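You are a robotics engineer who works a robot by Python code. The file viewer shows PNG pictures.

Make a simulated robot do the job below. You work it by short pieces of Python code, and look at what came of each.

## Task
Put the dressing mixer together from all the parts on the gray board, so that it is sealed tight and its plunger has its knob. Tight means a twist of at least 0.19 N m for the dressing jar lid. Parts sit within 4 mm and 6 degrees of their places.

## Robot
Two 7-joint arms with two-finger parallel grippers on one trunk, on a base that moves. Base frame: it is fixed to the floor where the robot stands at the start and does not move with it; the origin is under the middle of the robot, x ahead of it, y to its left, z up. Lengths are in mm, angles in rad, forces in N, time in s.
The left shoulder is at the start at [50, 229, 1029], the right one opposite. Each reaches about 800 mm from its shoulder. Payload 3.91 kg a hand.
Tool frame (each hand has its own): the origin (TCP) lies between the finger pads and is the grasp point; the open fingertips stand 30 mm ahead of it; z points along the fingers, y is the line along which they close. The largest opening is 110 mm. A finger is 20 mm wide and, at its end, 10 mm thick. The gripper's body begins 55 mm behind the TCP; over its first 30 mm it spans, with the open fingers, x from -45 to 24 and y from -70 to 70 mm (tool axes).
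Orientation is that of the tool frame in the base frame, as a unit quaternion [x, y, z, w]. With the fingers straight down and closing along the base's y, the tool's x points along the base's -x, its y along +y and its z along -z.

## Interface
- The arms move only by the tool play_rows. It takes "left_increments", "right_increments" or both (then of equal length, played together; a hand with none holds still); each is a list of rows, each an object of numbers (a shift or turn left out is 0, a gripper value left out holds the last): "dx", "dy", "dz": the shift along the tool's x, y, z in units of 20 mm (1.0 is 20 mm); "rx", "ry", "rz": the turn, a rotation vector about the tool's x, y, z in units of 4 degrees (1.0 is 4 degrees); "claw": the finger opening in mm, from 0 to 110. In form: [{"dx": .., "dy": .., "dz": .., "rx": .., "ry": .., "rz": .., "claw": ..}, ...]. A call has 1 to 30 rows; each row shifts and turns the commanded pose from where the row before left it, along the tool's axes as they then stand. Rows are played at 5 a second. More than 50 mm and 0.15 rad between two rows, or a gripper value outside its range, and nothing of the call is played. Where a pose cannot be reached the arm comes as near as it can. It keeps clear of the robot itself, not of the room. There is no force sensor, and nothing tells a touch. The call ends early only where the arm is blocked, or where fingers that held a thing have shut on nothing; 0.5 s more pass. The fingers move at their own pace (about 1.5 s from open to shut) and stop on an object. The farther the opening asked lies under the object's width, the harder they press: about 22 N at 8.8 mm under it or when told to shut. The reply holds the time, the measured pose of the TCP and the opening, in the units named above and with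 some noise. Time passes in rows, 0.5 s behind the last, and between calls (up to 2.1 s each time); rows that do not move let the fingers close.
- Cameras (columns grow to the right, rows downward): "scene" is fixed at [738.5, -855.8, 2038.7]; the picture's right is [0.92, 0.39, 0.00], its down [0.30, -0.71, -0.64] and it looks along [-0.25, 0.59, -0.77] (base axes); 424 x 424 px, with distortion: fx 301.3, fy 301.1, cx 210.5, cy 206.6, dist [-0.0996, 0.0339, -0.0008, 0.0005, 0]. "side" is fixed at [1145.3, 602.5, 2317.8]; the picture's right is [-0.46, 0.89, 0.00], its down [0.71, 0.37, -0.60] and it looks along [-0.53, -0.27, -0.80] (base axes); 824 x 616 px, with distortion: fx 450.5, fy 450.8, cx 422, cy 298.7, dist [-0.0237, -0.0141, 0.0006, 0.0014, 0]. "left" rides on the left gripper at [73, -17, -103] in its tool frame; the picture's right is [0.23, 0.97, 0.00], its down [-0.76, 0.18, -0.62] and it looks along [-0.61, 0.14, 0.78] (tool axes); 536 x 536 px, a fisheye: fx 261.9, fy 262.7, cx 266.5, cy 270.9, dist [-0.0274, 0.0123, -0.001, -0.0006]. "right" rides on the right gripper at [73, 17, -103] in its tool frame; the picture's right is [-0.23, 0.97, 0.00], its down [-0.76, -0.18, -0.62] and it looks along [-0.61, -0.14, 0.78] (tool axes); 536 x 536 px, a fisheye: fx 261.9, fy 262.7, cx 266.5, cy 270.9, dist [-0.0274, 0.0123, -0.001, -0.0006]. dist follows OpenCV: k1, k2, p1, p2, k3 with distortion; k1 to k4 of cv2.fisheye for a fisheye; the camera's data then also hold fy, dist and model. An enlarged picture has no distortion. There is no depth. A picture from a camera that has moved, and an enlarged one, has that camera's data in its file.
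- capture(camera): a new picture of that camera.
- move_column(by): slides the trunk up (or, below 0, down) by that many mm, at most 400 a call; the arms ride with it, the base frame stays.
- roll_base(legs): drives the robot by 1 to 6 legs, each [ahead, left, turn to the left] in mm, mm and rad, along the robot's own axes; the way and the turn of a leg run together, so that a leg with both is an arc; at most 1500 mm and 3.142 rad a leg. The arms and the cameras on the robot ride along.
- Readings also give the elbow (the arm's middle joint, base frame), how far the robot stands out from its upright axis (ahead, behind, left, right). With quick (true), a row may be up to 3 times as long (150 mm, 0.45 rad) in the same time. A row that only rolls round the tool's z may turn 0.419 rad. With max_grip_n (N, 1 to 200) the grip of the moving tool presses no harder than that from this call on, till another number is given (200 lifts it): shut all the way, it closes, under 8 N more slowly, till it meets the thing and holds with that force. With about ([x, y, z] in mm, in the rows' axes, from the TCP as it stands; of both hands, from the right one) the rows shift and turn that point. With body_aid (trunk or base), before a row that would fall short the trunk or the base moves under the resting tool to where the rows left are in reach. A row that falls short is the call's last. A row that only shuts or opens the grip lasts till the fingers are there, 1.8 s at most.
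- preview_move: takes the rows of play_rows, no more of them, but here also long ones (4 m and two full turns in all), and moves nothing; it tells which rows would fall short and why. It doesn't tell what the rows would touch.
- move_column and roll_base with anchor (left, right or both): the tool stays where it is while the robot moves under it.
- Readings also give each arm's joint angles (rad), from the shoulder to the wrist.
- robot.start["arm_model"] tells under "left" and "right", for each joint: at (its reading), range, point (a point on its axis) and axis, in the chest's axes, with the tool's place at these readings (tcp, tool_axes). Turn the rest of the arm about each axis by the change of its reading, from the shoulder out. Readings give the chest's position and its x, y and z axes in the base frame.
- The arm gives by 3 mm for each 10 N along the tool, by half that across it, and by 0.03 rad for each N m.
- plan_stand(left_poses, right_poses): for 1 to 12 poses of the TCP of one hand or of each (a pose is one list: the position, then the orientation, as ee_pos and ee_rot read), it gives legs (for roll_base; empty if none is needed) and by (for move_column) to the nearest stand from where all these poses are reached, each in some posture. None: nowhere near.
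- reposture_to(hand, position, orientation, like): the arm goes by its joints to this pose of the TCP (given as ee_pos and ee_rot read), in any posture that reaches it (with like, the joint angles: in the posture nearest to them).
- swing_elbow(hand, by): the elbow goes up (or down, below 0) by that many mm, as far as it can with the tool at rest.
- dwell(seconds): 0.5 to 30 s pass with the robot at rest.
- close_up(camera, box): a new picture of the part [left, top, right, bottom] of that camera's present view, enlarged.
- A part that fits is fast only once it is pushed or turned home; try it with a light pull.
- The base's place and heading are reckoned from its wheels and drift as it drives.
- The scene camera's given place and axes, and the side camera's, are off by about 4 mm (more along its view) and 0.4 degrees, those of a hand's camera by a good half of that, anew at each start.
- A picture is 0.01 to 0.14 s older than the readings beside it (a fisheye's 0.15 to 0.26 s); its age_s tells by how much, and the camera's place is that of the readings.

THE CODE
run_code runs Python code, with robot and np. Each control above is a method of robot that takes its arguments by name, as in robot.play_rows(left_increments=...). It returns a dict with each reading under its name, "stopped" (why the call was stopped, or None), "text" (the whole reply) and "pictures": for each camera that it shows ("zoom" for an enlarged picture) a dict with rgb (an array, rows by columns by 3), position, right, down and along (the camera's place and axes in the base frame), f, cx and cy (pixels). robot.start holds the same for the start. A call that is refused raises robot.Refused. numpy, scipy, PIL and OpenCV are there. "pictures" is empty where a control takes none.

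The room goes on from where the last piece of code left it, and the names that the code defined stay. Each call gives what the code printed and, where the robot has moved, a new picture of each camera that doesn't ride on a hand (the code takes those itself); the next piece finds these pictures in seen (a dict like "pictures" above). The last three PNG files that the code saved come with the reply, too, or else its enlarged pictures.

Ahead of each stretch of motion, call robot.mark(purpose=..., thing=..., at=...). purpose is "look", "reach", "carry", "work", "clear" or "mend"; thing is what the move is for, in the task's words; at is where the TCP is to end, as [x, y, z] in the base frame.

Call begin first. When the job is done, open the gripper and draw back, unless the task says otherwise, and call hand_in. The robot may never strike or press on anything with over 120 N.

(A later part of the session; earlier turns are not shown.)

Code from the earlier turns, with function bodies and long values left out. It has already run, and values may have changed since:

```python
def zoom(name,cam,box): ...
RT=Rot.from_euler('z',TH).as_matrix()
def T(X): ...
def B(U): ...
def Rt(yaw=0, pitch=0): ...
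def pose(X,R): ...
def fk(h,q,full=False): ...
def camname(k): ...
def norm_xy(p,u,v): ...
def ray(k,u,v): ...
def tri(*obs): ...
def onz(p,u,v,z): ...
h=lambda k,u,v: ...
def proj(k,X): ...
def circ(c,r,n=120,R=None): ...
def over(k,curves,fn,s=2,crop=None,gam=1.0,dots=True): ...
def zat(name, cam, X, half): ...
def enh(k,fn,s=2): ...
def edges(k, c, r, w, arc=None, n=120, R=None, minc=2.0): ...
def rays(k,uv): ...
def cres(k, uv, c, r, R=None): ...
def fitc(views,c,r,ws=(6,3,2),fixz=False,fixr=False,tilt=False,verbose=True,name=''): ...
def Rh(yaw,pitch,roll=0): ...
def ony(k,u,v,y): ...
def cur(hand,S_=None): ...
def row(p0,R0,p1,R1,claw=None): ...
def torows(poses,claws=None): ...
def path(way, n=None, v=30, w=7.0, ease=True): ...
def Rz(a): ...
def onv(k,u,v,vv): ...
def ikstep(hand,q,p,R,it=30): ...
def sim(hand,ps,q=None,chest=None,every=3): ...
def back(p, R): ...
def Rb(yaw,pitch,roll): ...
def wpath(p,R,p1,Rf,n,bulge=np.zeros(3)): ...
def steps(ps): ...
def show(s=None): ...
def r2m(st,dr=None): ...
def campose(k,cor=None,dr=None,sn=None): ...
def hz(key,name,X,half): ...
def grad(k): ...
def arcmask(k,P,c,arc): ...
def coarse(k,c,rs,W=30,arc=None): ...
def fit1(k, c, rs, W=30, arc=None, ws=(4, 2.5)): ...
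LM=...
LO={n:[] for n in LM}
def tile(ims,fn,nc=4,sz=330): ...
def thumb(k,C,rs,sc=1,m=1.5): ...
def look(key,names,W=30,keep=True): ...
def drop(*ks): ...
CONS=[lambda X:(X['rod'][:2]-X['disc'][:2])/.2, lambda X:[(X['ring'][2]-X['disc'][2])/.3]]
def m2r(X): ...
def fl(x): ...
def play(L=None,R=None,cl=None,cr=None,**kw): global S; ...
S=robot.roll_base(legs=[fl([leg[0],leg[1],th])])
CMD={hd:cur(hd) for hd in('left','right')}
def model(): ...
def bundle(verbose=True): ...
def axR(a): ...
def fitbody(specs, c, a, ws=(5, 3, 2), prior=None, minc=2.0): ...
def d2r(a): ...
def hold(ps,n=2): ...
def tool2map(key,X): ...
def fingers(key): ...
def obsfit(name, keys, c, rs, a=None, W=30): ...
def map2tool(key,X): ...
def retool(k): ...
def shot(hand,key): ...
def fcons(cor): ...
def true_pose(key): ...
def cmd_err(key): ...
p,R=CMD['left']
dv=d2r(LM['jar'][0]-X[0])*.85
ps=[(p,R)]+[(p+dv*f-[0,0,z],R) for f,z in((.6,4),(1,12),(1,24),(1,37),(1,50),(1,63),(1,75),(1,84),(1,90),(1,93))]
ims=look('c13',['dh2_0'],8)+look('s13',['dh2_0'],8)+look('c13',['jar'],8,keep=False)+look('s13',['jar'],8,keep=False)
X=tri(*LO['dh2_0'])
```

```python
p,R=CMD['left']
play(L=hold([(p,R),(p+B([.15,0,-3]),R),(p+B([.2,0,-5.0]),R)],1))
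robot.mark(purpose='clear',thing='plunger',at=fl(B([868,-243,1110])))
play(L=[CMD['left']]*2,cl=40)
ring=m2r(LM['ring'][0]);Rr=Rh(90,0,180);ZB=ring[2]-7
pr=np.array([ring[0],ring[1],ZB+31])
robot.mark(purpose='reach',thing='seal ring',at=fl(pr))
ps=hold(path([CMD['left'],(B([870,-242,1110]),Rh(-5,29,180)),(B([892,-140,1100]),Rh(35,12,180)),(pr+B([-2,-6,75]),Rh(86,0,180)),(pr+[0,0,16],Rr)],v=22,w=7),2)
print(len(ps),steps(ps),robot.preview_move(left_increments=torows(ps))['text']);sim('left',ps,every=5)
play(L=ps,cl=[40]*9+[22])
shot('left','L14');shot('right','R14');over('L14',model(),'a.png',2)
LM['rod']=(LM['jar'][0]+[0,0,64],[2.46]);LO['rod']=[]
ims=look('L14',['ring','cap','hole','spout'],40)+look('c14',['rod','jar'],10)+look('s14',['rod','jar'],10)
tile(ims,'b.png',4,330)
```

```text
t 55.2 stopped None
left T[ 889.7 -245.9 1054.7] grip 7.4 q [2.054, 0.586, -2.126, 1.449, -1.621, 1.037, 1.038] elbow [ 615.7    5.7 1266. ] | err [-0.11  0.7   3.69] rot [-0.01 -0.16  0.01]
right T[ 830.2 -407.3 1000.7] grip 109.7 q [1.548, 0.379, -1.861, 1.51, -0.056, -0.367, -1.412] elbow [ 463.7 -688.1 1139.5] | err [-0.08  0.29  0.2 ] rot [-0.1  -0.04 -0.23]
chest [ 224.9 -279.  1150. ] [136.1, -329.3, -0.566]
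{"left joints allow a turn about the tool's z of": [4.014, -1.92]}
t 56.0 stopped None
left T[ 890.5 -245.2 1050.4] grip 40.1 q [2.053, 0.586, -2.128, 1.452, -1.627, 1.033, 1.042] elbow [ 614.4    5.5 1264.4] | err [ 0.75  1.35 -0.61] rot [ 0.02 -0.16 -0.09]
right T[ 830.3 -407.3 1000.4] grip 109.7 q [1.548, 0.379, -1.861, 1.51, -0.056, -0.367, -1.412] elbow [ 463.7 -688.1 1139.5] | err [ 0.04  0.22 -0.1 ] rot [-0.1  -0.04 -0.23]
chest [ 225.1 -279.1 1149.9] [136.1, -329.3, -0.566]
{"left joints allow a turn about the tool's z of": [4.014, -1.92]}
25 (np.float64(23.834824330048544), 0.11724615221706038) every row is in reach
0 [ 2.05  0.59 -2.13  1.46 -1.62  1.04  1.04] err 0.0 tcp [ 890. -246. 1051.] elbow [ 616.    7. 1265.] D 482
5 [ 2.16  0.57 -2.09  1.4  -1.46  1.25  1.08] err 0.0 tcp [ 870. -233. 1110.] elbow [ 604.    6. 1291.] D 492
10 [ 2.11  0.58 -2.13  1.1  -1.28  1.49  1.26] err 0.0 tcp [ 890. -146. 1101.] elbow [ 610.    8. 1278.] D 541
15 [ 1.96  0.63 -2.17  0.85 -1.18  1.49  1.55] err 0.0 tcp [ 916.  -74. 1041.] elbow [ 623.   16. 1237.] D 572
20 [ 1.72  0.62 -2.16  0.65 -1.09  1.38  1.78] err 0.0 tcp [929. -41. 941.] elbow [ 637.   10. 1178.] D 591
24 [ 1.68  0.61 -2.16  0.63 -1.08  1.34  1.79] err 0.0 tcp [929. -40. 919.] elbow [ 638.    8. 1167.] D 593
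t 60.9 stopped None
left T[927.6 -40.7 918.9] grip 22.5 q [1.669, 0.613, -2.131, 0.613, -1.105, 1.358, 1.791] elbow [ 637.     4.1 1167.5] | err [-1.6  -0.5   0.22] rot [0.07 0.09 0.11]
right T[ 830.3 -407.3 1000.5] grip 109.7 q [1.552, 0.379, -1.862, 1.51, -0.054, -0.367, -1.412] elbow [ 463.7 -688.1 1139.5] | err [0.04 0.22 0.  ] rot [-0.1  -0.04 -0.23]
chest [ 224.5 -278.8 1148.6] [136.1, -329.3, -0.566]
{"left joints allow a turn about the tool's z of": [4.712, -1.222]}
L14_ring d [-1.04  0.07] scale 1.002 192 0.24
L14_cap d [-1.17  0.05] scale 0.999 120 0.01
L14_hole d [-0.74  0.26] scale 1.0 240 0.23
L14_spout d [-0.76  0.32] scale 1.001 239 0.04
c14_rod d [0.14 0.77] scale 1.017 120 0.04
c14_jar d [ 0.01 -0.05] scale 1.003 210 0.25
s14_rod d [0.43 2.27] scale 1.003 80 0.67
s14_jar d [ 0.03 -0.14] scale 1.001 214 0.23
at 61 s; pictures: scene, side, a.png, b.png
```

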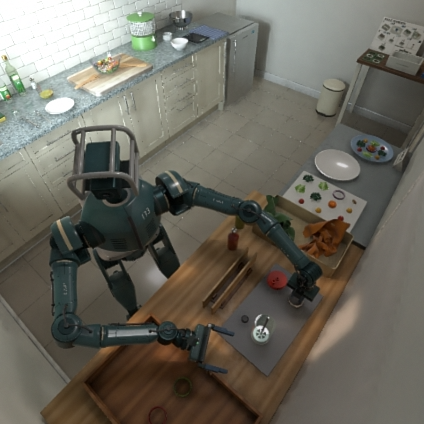

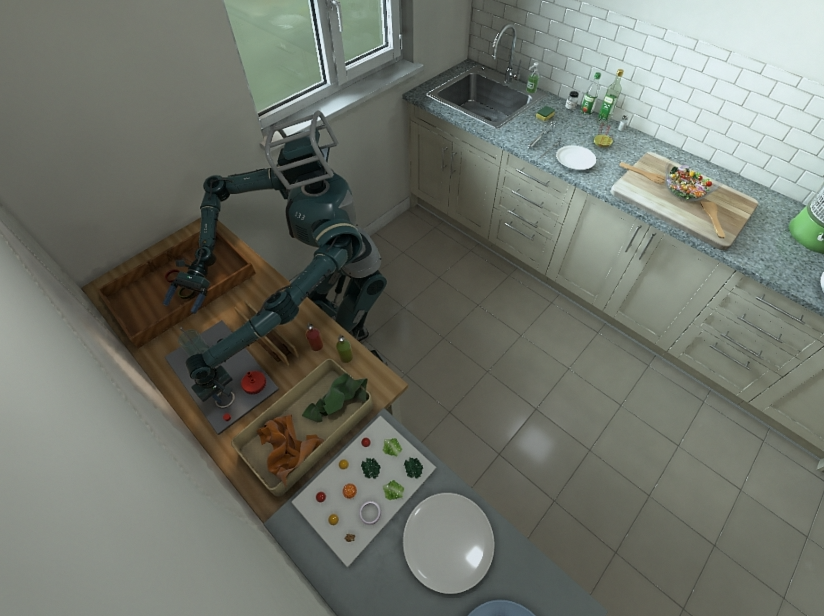

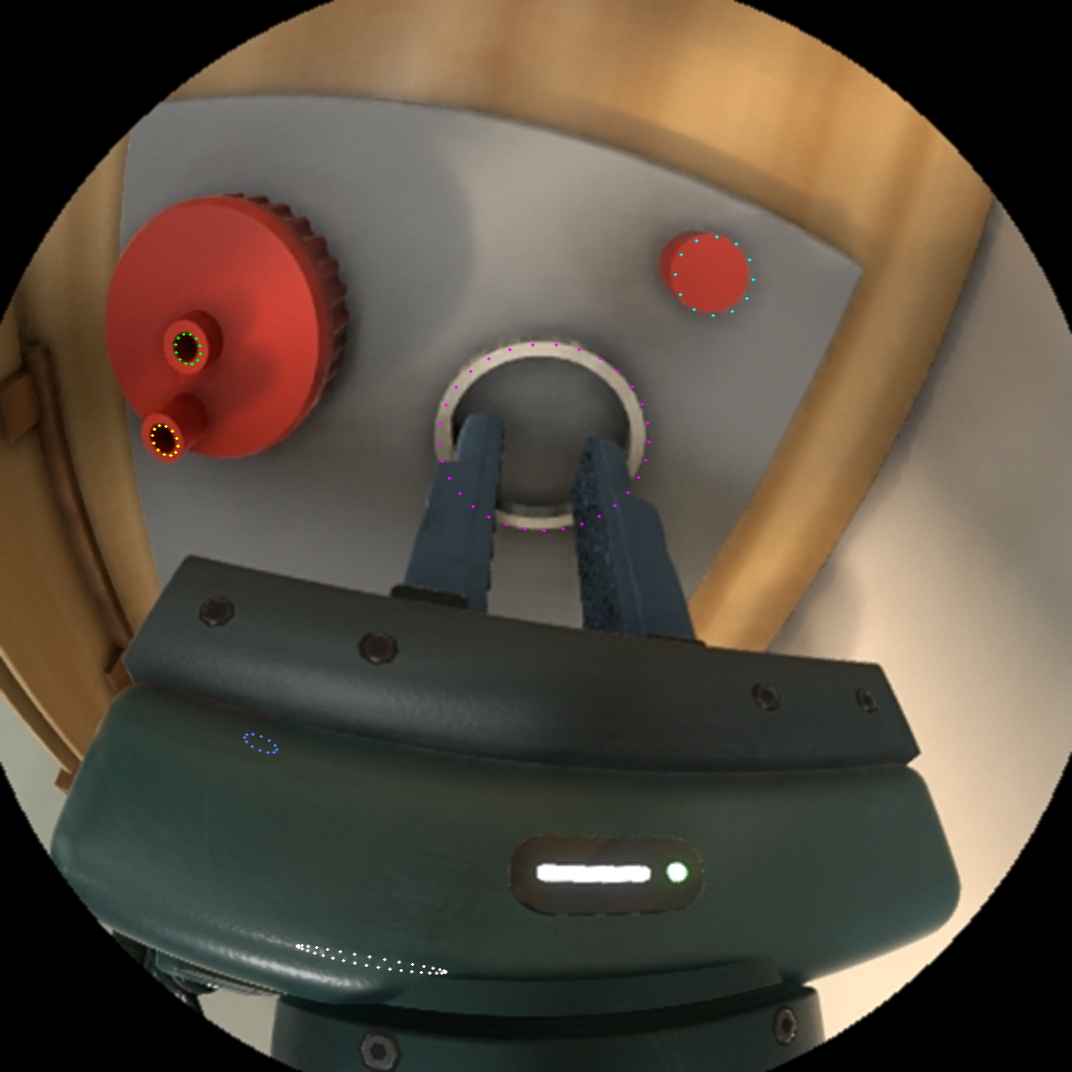

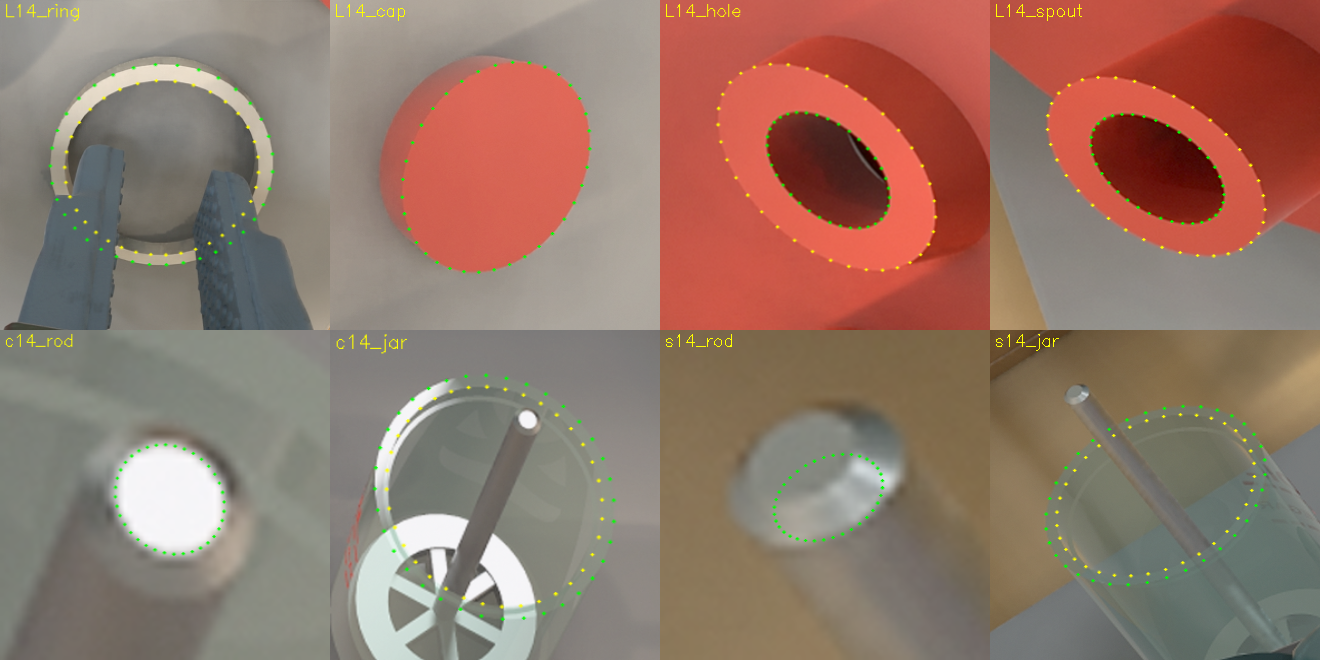

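```python
drop('s14_rod')
for n in('dh1_0','dh2_0'):LO.pop(n);LM.pop(n)
bundle();cmd_err('L14');print('ring top in tool',map2tool('L14',LM['ring'][0]))
k=hz('R14','f',LM['ring'][0]+[0,0,15],55);pts=[[x,sg*(11.25+yy),30] for x in(-10,10) for yy in(0,10) for sg in(-1,1)]
over(k,[tool2map('L14',pts)],'a.png',2)
zat('s14_f','side',LM['ring'][0]+[0,0,15],50);over('s14_f',[tool2map('L14',pts)],'b.png',1.5,gam=.7)
```

```text
scene [ 2.59  1.13 -8.76] [-0.28  0.01  0.06] sd [2.03 1.54 2.19]
side [-1.51 -0.08  5.01] [ 0.05  0.16 -0.1 ] sd [2.21 2.13 2.63]
left [-1.67  0.06  2.87] [0.22 0.02 0.05] sd [0.23 0.26 0.56]
right [-1.33 -1.61 -1.  ] [-0.12 -0.17 -0.14] sd [0.81 0.72 0.82]
drift {0: (array([0., 0.]), np.float64(0.0)), 1: (array([-4.57,  2.21]), np.float64(-0.41)), 2: (array([-4.64,  1.02]), np.float64(-0.61))}
L0 [-0.28  0.29  0.13] [ 0.   -0.02 -0.  ] | L11 [-0.5  -0.2   0.02] [-0.    0.04  0.08] | L14 [0.74 0.01 0.13] [0.03 0.02 0.02] | L2 [-0.1  -0.62  0.28] [-0.04 -0.04 -0.03] | L3 [-0.04  1.05 -0.17] [0.08 0.03 0.04] | L5 [ 0.67 -0.04 -0.69] [-0.09 -0.06 -0.15] | L8 [-0.88  0.54 -0.87] [-0.01 -0.05 -0.03] | L9 [ 0.09 -0.65  1.23] [-0.01 -0.01  0.05] | R0 [ 0.04 -0.13 -0.07] [-0.03  0.01 -0.01] | R11 [-0.03  0.3   0.43] [0.   0.05 0.07] | R2 [ 0.22 -0.42 -0.68] [-0.07 -0.05 -0.01] | R3 [-0.12  0.09 -0.08] [-0.04  0.01 -0.01] | R5 [-0.07 -0.33 -0.02] [ 0.04  0.   -0.03] | R8 [-0.14  0.31  0.22] [ 0.03 -0.01  0.01] | R9 [0.11 0.09 0.21] [-0.    0.06  0.05] | 
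hole [821.  -17.2 898.7] reck [824.2 -17.7 898.7] [0.0, 0.1, 0.1, 0.0, 0.1, 0.1]
spout [814.8 -42.4 906.8] reck [818.3 -43.1 906.8] [0.0, 0.0, 0.1, 0.0, 0.0, 0.0]
cap [956.7  22.7 883.6] reck [959.6  23.5 883.6] [0.1, 0.0, 0.0, 0.1, 0.1, 0.0, 0.0, 0.1, 0.0, 0.0, 0.0, 0.0, 0.0, 0.1]
ring [925.5 -40.7 878.6] reck [929.  -40.2 878.6] [0.0, 0.1, 0.0, 0.1, 0.0, 0.0, 0.0, 0.0, 0.1, 0.0, 0.1, 0.1, 0.1, 0.0]
knob [ 809.1 -238.8  893.5] reck [ 814.7 -239.5  893.5] [0.1, 0.1, 0.1]
jar0 [ 930.2 -236.5 1000.7] reck [ 935.7 -236.  1000.7] [0.0, 0.1, 0.0, 0.0, 0.0, 0.0]
jheld0 [ 888.6 -248.8 1010.8] reck [ 894.3 -248.7 1010.8] [0.1, 0.1, 0.1, 0.0]
jtilt0 [1039.5 -266.5  992.8] reck [1045.4 -264.7  992.8] [0.1, 0.1, 0.1]
jar [ 888.7 -247.4 1000.6] reck [ 894.4 -247.2 1000.6] [0.1, 0.1, 0.0, 0.0, 0.1, 0.0, 0.0, 0.1]
rod0 [ 960.3 -130.2 1056.8] reck [ 964.7 -129.3 1056.8] [0.1, 0.1, 0.1, 0.1, 0.0]
disc0 [ 960.2 -130.2  878.5] reck [ 964.7 -129.3  878.5] [0.0, 0.0, 0.0, 0.1, 0.0, 0.0, 0.0, 0.0, 0.1, 0.1]
dh0 [ 888.8 -245.8 1017.6] reck [ 894.5 -245.6 1017.6] [0.1, 0.1, 0.1]
L14 true-cmd [-0.88  0.68 -0.06] [ 0.11  0.04 -0.04] read-cmd [-1.6  -0.5   0.22]
ring top in tool [-0.752  0.632 40.033]
at 61 s; pictures: a.png, b.png
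```

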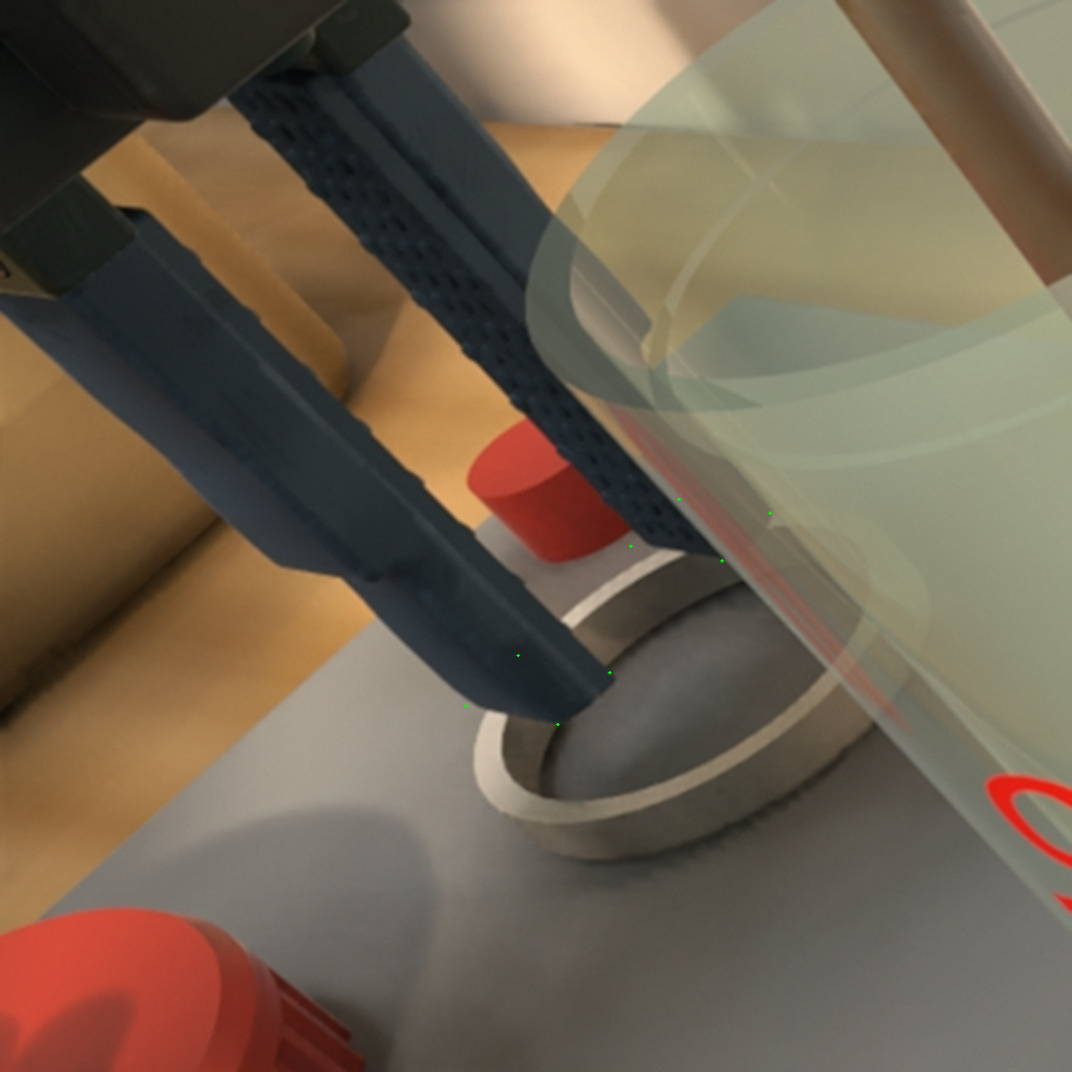

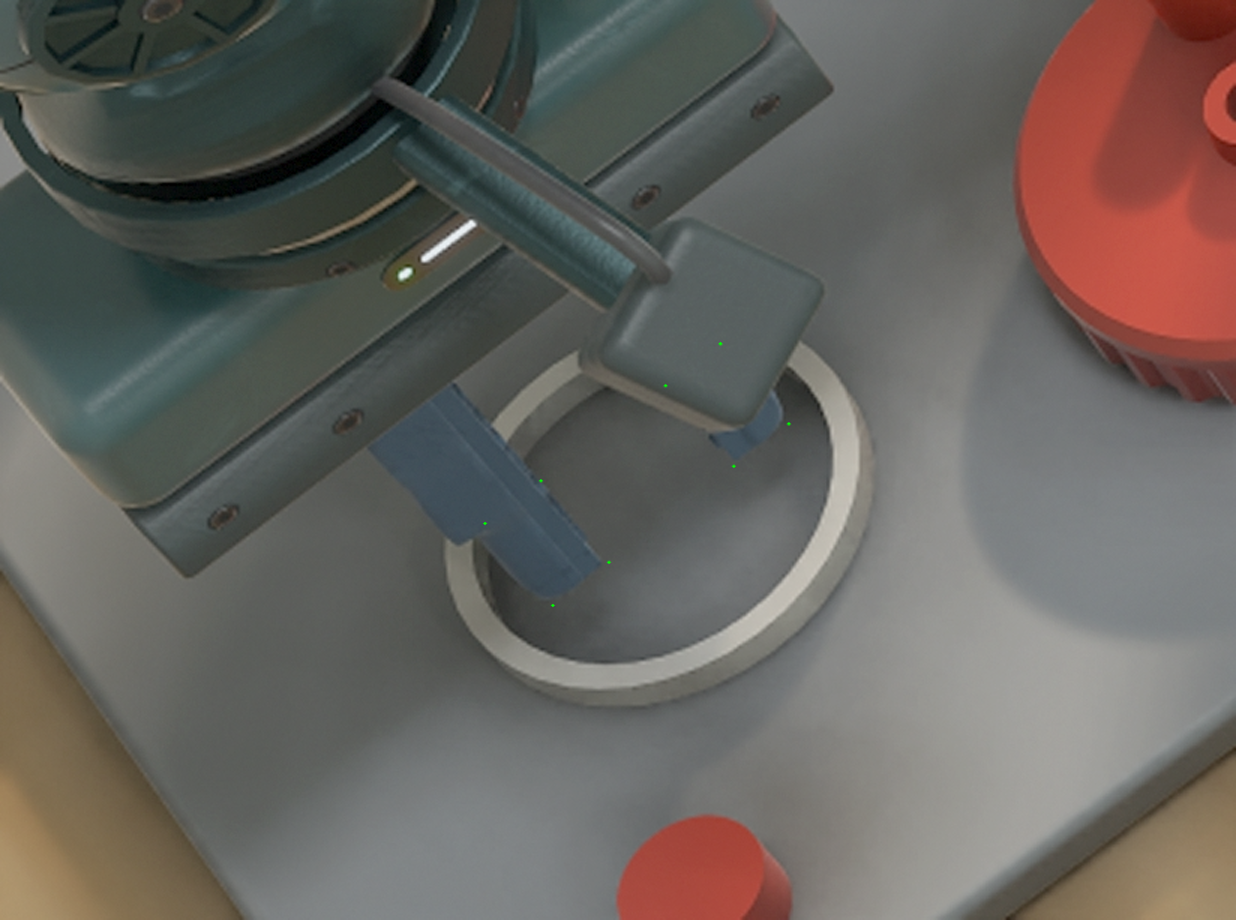

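```python
p,R=CMD['left'];tgt=p+R@np.array([-.75,.63,16.2])
play(L=path([(p,R),(tgt,R)],n=5))
play(L=[CMD['left']]*2,cl=38)
shot('left','L15');k=hz('L15','ring',LM['ring'][0],45);over(k,[circ(LM['ring'][0],31.9,60)],'a.png',2)
print(S['text'])
```

```text
t 62.3 stopped None
left T[928.6 -40.7 901.6] grip 22.5 q [1.632, 0.599, -2.126, 0.588, -1.101, 1.337, 1.784] elbow [ 638.1    2.2 1153.5] | err [-1.29  0.2  -0.88] rot [0.07 0.09 0.02]
right T[ 830.2 -407.2 1000.5] grip 109.7 q [1.552, 0.379, -1.862, 1.51, -0.054, -0.367, -1.412] elbow [ 463.7 -688.1 1139.5] | err [0.01 0.32 0.  ] rot [-0.1  -0.04 -0.23]
chest [ 224.5 -278.7 1148.6] [136.1, -329.3, -0.566]
{"left joints allow a turn about the tool's z of": [4.712, -1.222]}
t 67.4 stopped None
left T[929.9 -41.  902.9] grip 34.1 q [1.634, 0.599, -2.126, 0.59, -1.101, 1.337, 1.784] elbow [ 638.4    1.7 1155.8] | err [ 0.03 -0.05  0.42] rot [0.07 0.09 0.02]
right T[ 830.2 -407.3 1000.6] grip 109.7 q [1.552, 0.379, -1.862, 1.51, -0.054, -0.367, -1.412] elbow [ 463.7 -688.1 1139.5] | err [-0.08  0.29  0.1 ] rot [-0.1  -0.04 -0.23]
chest [ 224.3 -278.8 1148.6] [136.1, -329.3, -0.566]
{"left joints allow a turn about the tool's z of": [4.712, -1.222]}
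time_s: 67.4
left_ee_pos: [883.6, -292.6, 902.9]
left_ee_rot: [0.797, 0.603, 0.0, -0.001]
left_grip_width: 34.1
left_joint angles: [1.634, 0.599, -2.126, 0.59, -1.101, 1.337, 1.784]
left_elbow: [614.7, -172.2, 1155.8]
right_ee_pos: [687.9, -617.9, 1000.6]
right_ee_rot: [0.789, 0.074, 0.607, -0.056]
right_grip_width: 109.7
right_joint angles: [1.552, 0.379, -1.862, 1.51, -0.054, -0.367, -1.412]
right_elbow: [258.8, -788.4, 1139.5]
left joints allow a turn about the tool's z of: [4.712, -1.222]
trunk travel left (down, up): [-370.0, 133.0]
robot x, y, heading: [136.1, -329.3, -0.566]
stands out: [685.0, 295.0, 523.0, 394.0]
chest position: [139.9, -329.3, 1148.6]
chest axes: [[0.8431, -0.5378, 0.0002], [0.5378, 0.8431, 0.0001], [-0.0002, 0.0, 1.0]]
at 67 s; pictures: scene, side, a.png
```

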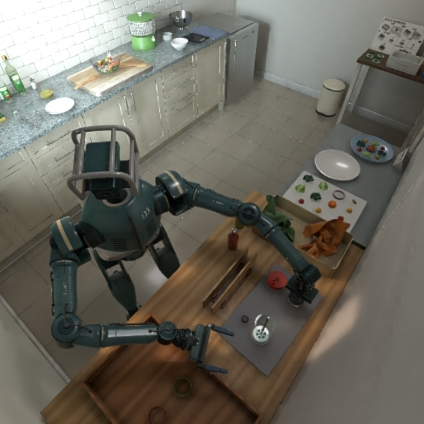

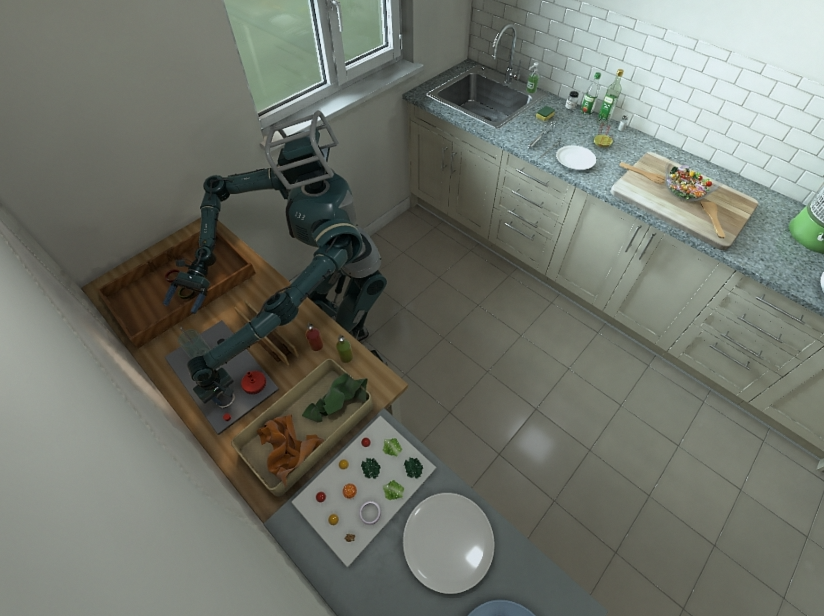

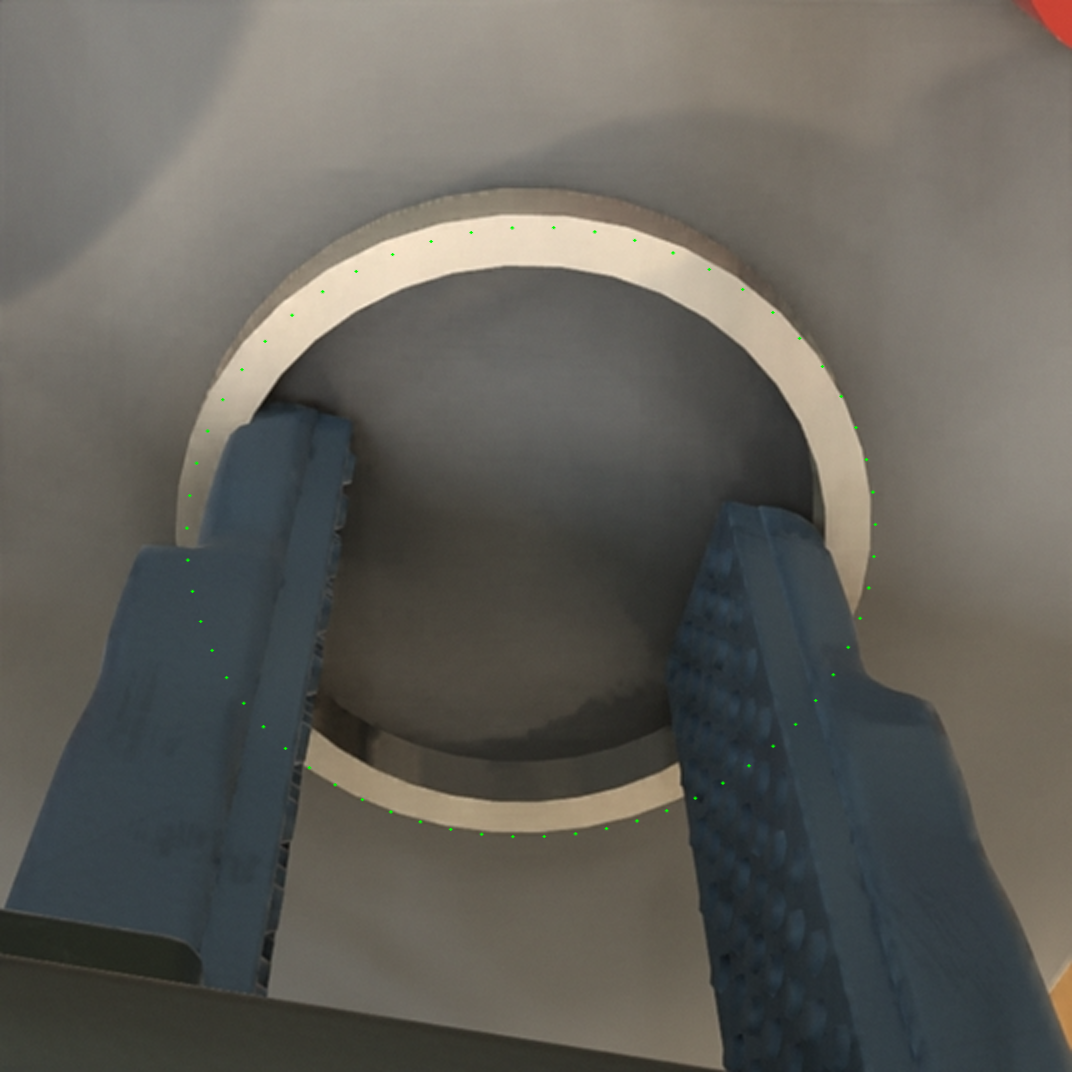

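```python
LO['ring0']=LO.pop('ring');LM['ring0']=LM.pop('ring')
jar=m2r(LM['jar'][0]);p,R=CMD['left'];pj=np.array([jar[0],jar[1],1112.])
ps=path([(p,R),(p+B([-2,-3,55]),R),(B([908,-135,1100]),R),(B([896,-222,1124]),R),(pj,R)],v=22)
print(len(ps),robot.preview_move(left_increments=torows(ps))['text']);sim('left',ps,every=5)
robot.mark(purpose='carry',thing='seal ring',at=fl([jar[0],jar[1],jar[2]-9+31]))
play(L=ps)
shot('left','L16');shot('right','R16');over('L16',model(),'a.png',2);over('R16',model(),'b.png',2)
```

```text
19 every row is in reach
0 [ 1.63  0.6  -2.13  0.59 -1.1   1.33  1.78] err 0.0 tcp [930. -41. 902.] elbow [ 639.    3. 1154.] D 595
5 [ 1.81  0.62 -2.13  0.68 -1.12  1.47  1.84] err 0.0 tcp [926. -50. 987.] elbow [ 632.   12. 1200.] D 589
10 [ 1.96  0.51 -2.11  0.68 -1.1   1.63  1.95] err 0.0 tcp [ 912. -112. 1084.] elbow [ 628.  -18. 1246.] D 589
15 [ 1.98  0.29 -2.08  0.55 -1.05  1.72  2.06] err 0.0 tcp [ 898. -207. 1123.] elbow [ 628.  -85. 1260.] D 598
18 [ 1.94  0.19 -2.07  0.47 -1.04  1.71  2.09] err 0.0 tcp [ 894. -247. 1112.] elbow [ 629. -117. 1250.] D 603
t 71.6 stopped None
left T[ 895.4 -247.8 1112.2] grip 34.1 q [1.929, 0.178, -2.072, 0.431, -1.038, 1.721, 2.066] elbow [ 628.3 -121.8 1250.1] | err [ 1.03 -0.54  0.2 ] rot [0.07 0.09 0.02]
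right T[ 830.3 -407.1 1000.6] grip 109.7 q [1.548, 0.379, -1.861, 1.51, -0.056, -0.367, -1.412] elbow [ 463.7 -688.1 1139.5] | err [0.08 0.44 0.1 ] rot [-0.02 -0.01 -0.16]
chest [ 224.  -279.3 1149.2] [136.1, -329.3, -0.566]
{"left joints allow a turn about the tool's z of": [5.061, -0.873]}
at 72 s; pictures: scene, side, a.png, b.png
```

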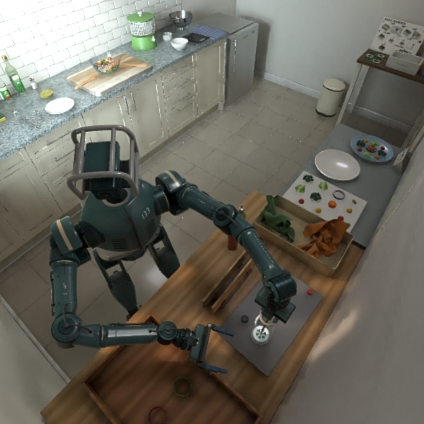

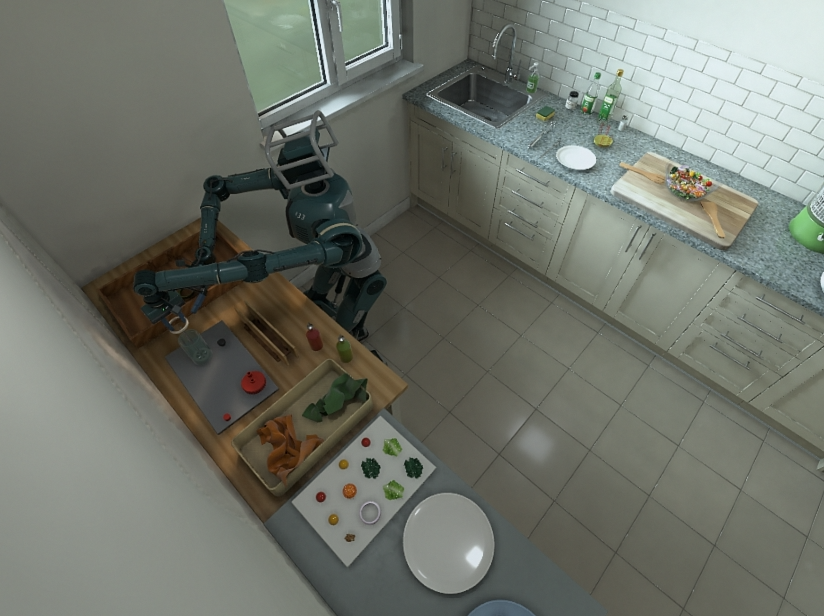

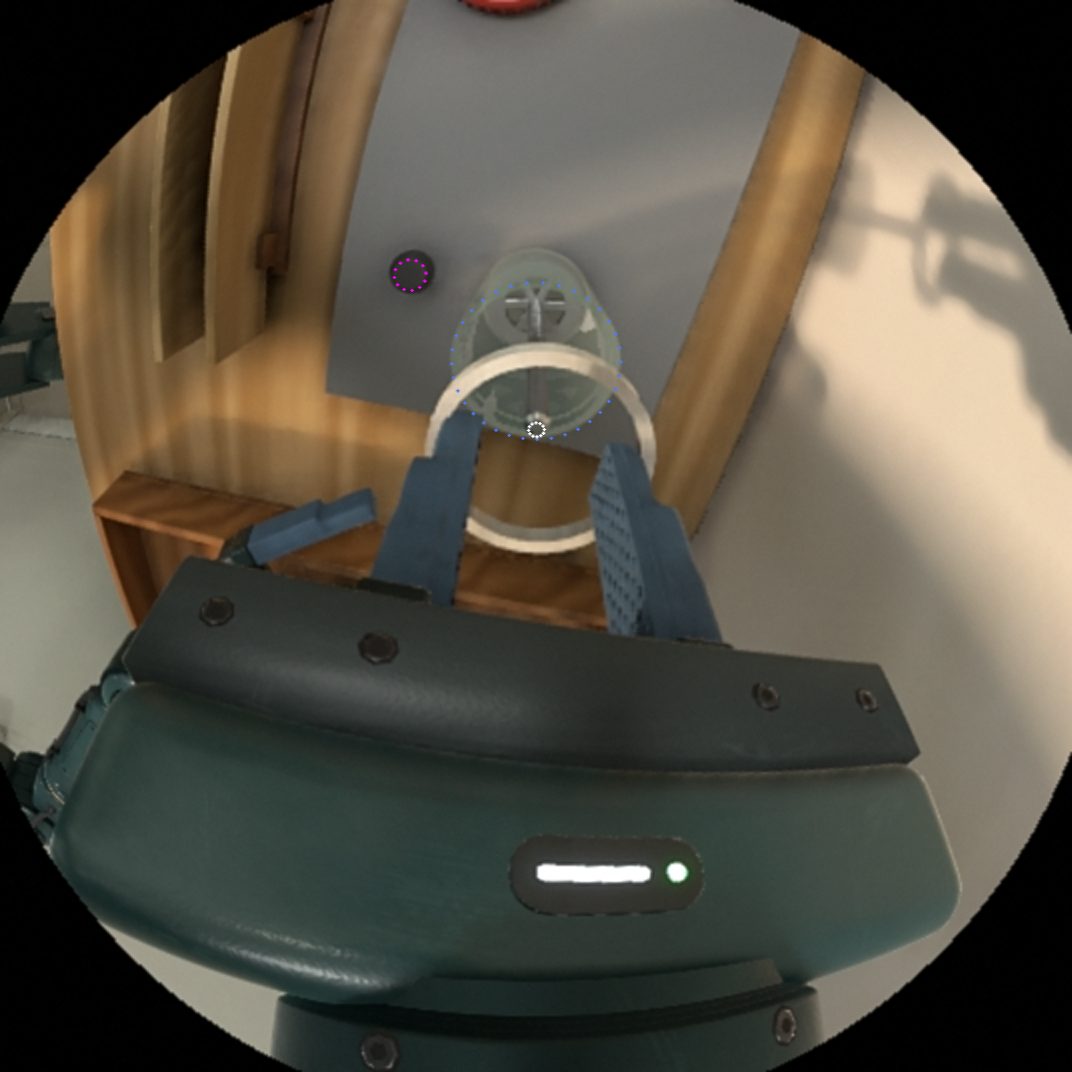

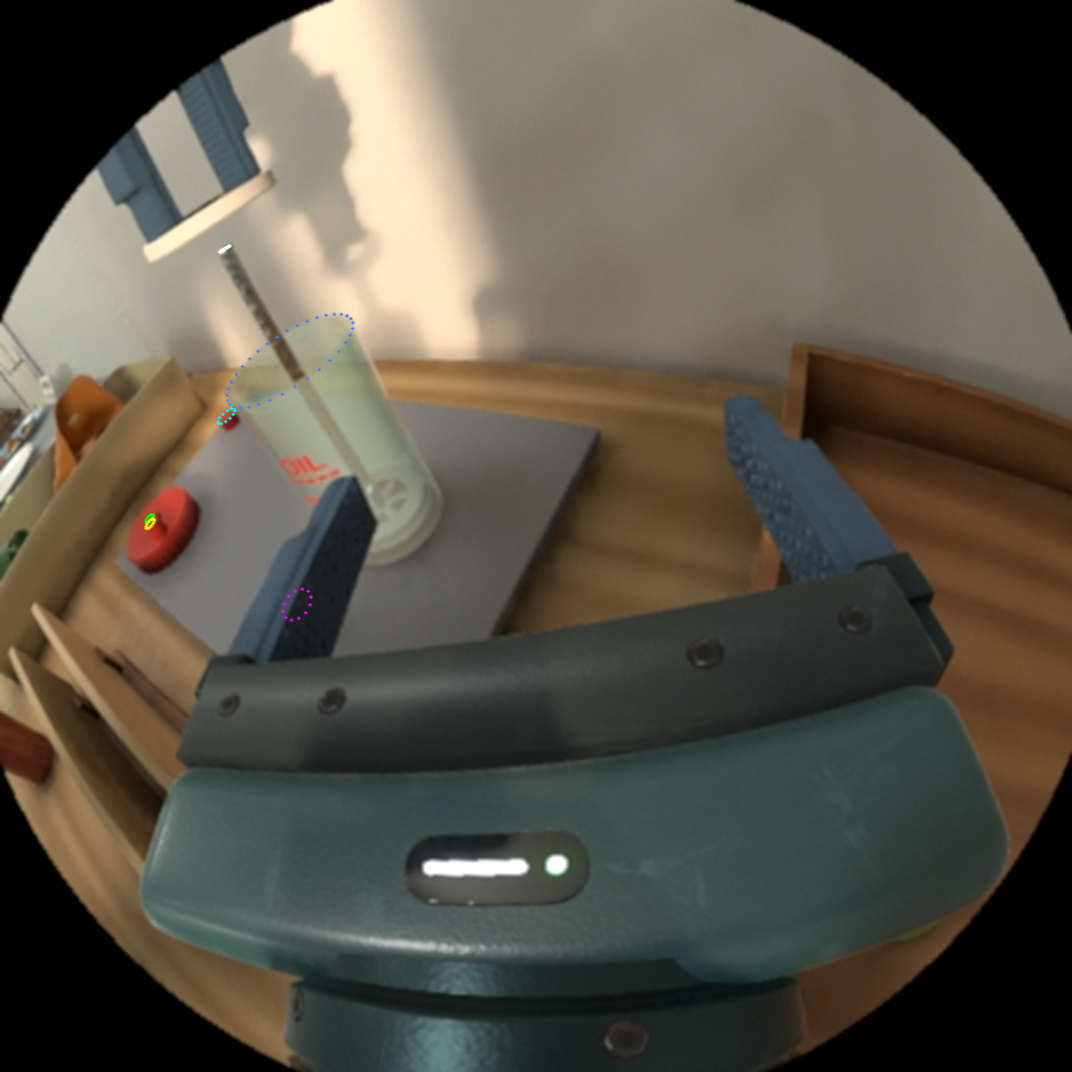

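```python
p,R=CMD['left']
play(L=hold(path([(p,R),(np.array([p[0],p[1],1035.6]),R)],v=14),4))
shot('left','L17');shot('right','R17')
LM['rh0']=(LM['jar'][0]+[0,0,11],[31.9,27.85]);LO['rh0']=[]
ims=look('L17',['rh0','jar','rod'],20)+look('R17',['rh0','jar','cap'],20)+look('s17',['rh0','jar'],10)+look('c17',['rh0'],10)
tile(ims,'a.png',3,440)
over('L17_jar',[],'b.png',2);over('R17_jar',[],'c.png',2)
```

```text
t 74.0 stopped None
left T[ 894.3 -246.6 1036.2] grip 34.1 q [1.866, 0.291, -2.08, 0.695, -1.068, 1.534, 2.183] elbow [ 637.4  -89.6 1228. ] | err [-0.02  0.61  0.6 ] rot [0.07 0.09 0.02]
right T[ 830.2 -407.2 1000.5] grip 109.7 q [1.548, 0.379, -1.861, 1.51, -0.056, -0.367, -1.412] elbow [ 463.7 -688.1 1139.5] | err [0.01 0.32 0.  ] rot [0. 0. 0.]
chest [ 224.  -279.4 1149.2] [136.1, -329.3, -0.566]
{"left joints allow a turn about the tool's z of": [5.236, -0.873]}
L17_rh0 d [-1.96  1.97] scale 0.995 169 0.25
L17_jar d [-0.42 -1.73] scale 0.999 115 0.92
L17_rod d [-0.06 -0.08] scale 1.018 120 0.02
R17_rh0 d [-2.66 -1.45] scale 0.987 160 0.23
R17_jar d [2.96 7.63] scale 1.015 100 0.56
R17_cap d [ 0.25 -1.25] scale 0.992 105 0.04
s17_rh0 d [-1.28  1.49] scale 1.001 178 0.23
s17_jar d [-1.34 -2.83] scale 1.01 122 0.74
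c17_rh0 d [-1.22  1.12] scale 1.002 129 0.24
at 74 s; pictures: scene, side, a.png, b.png, c.png
```

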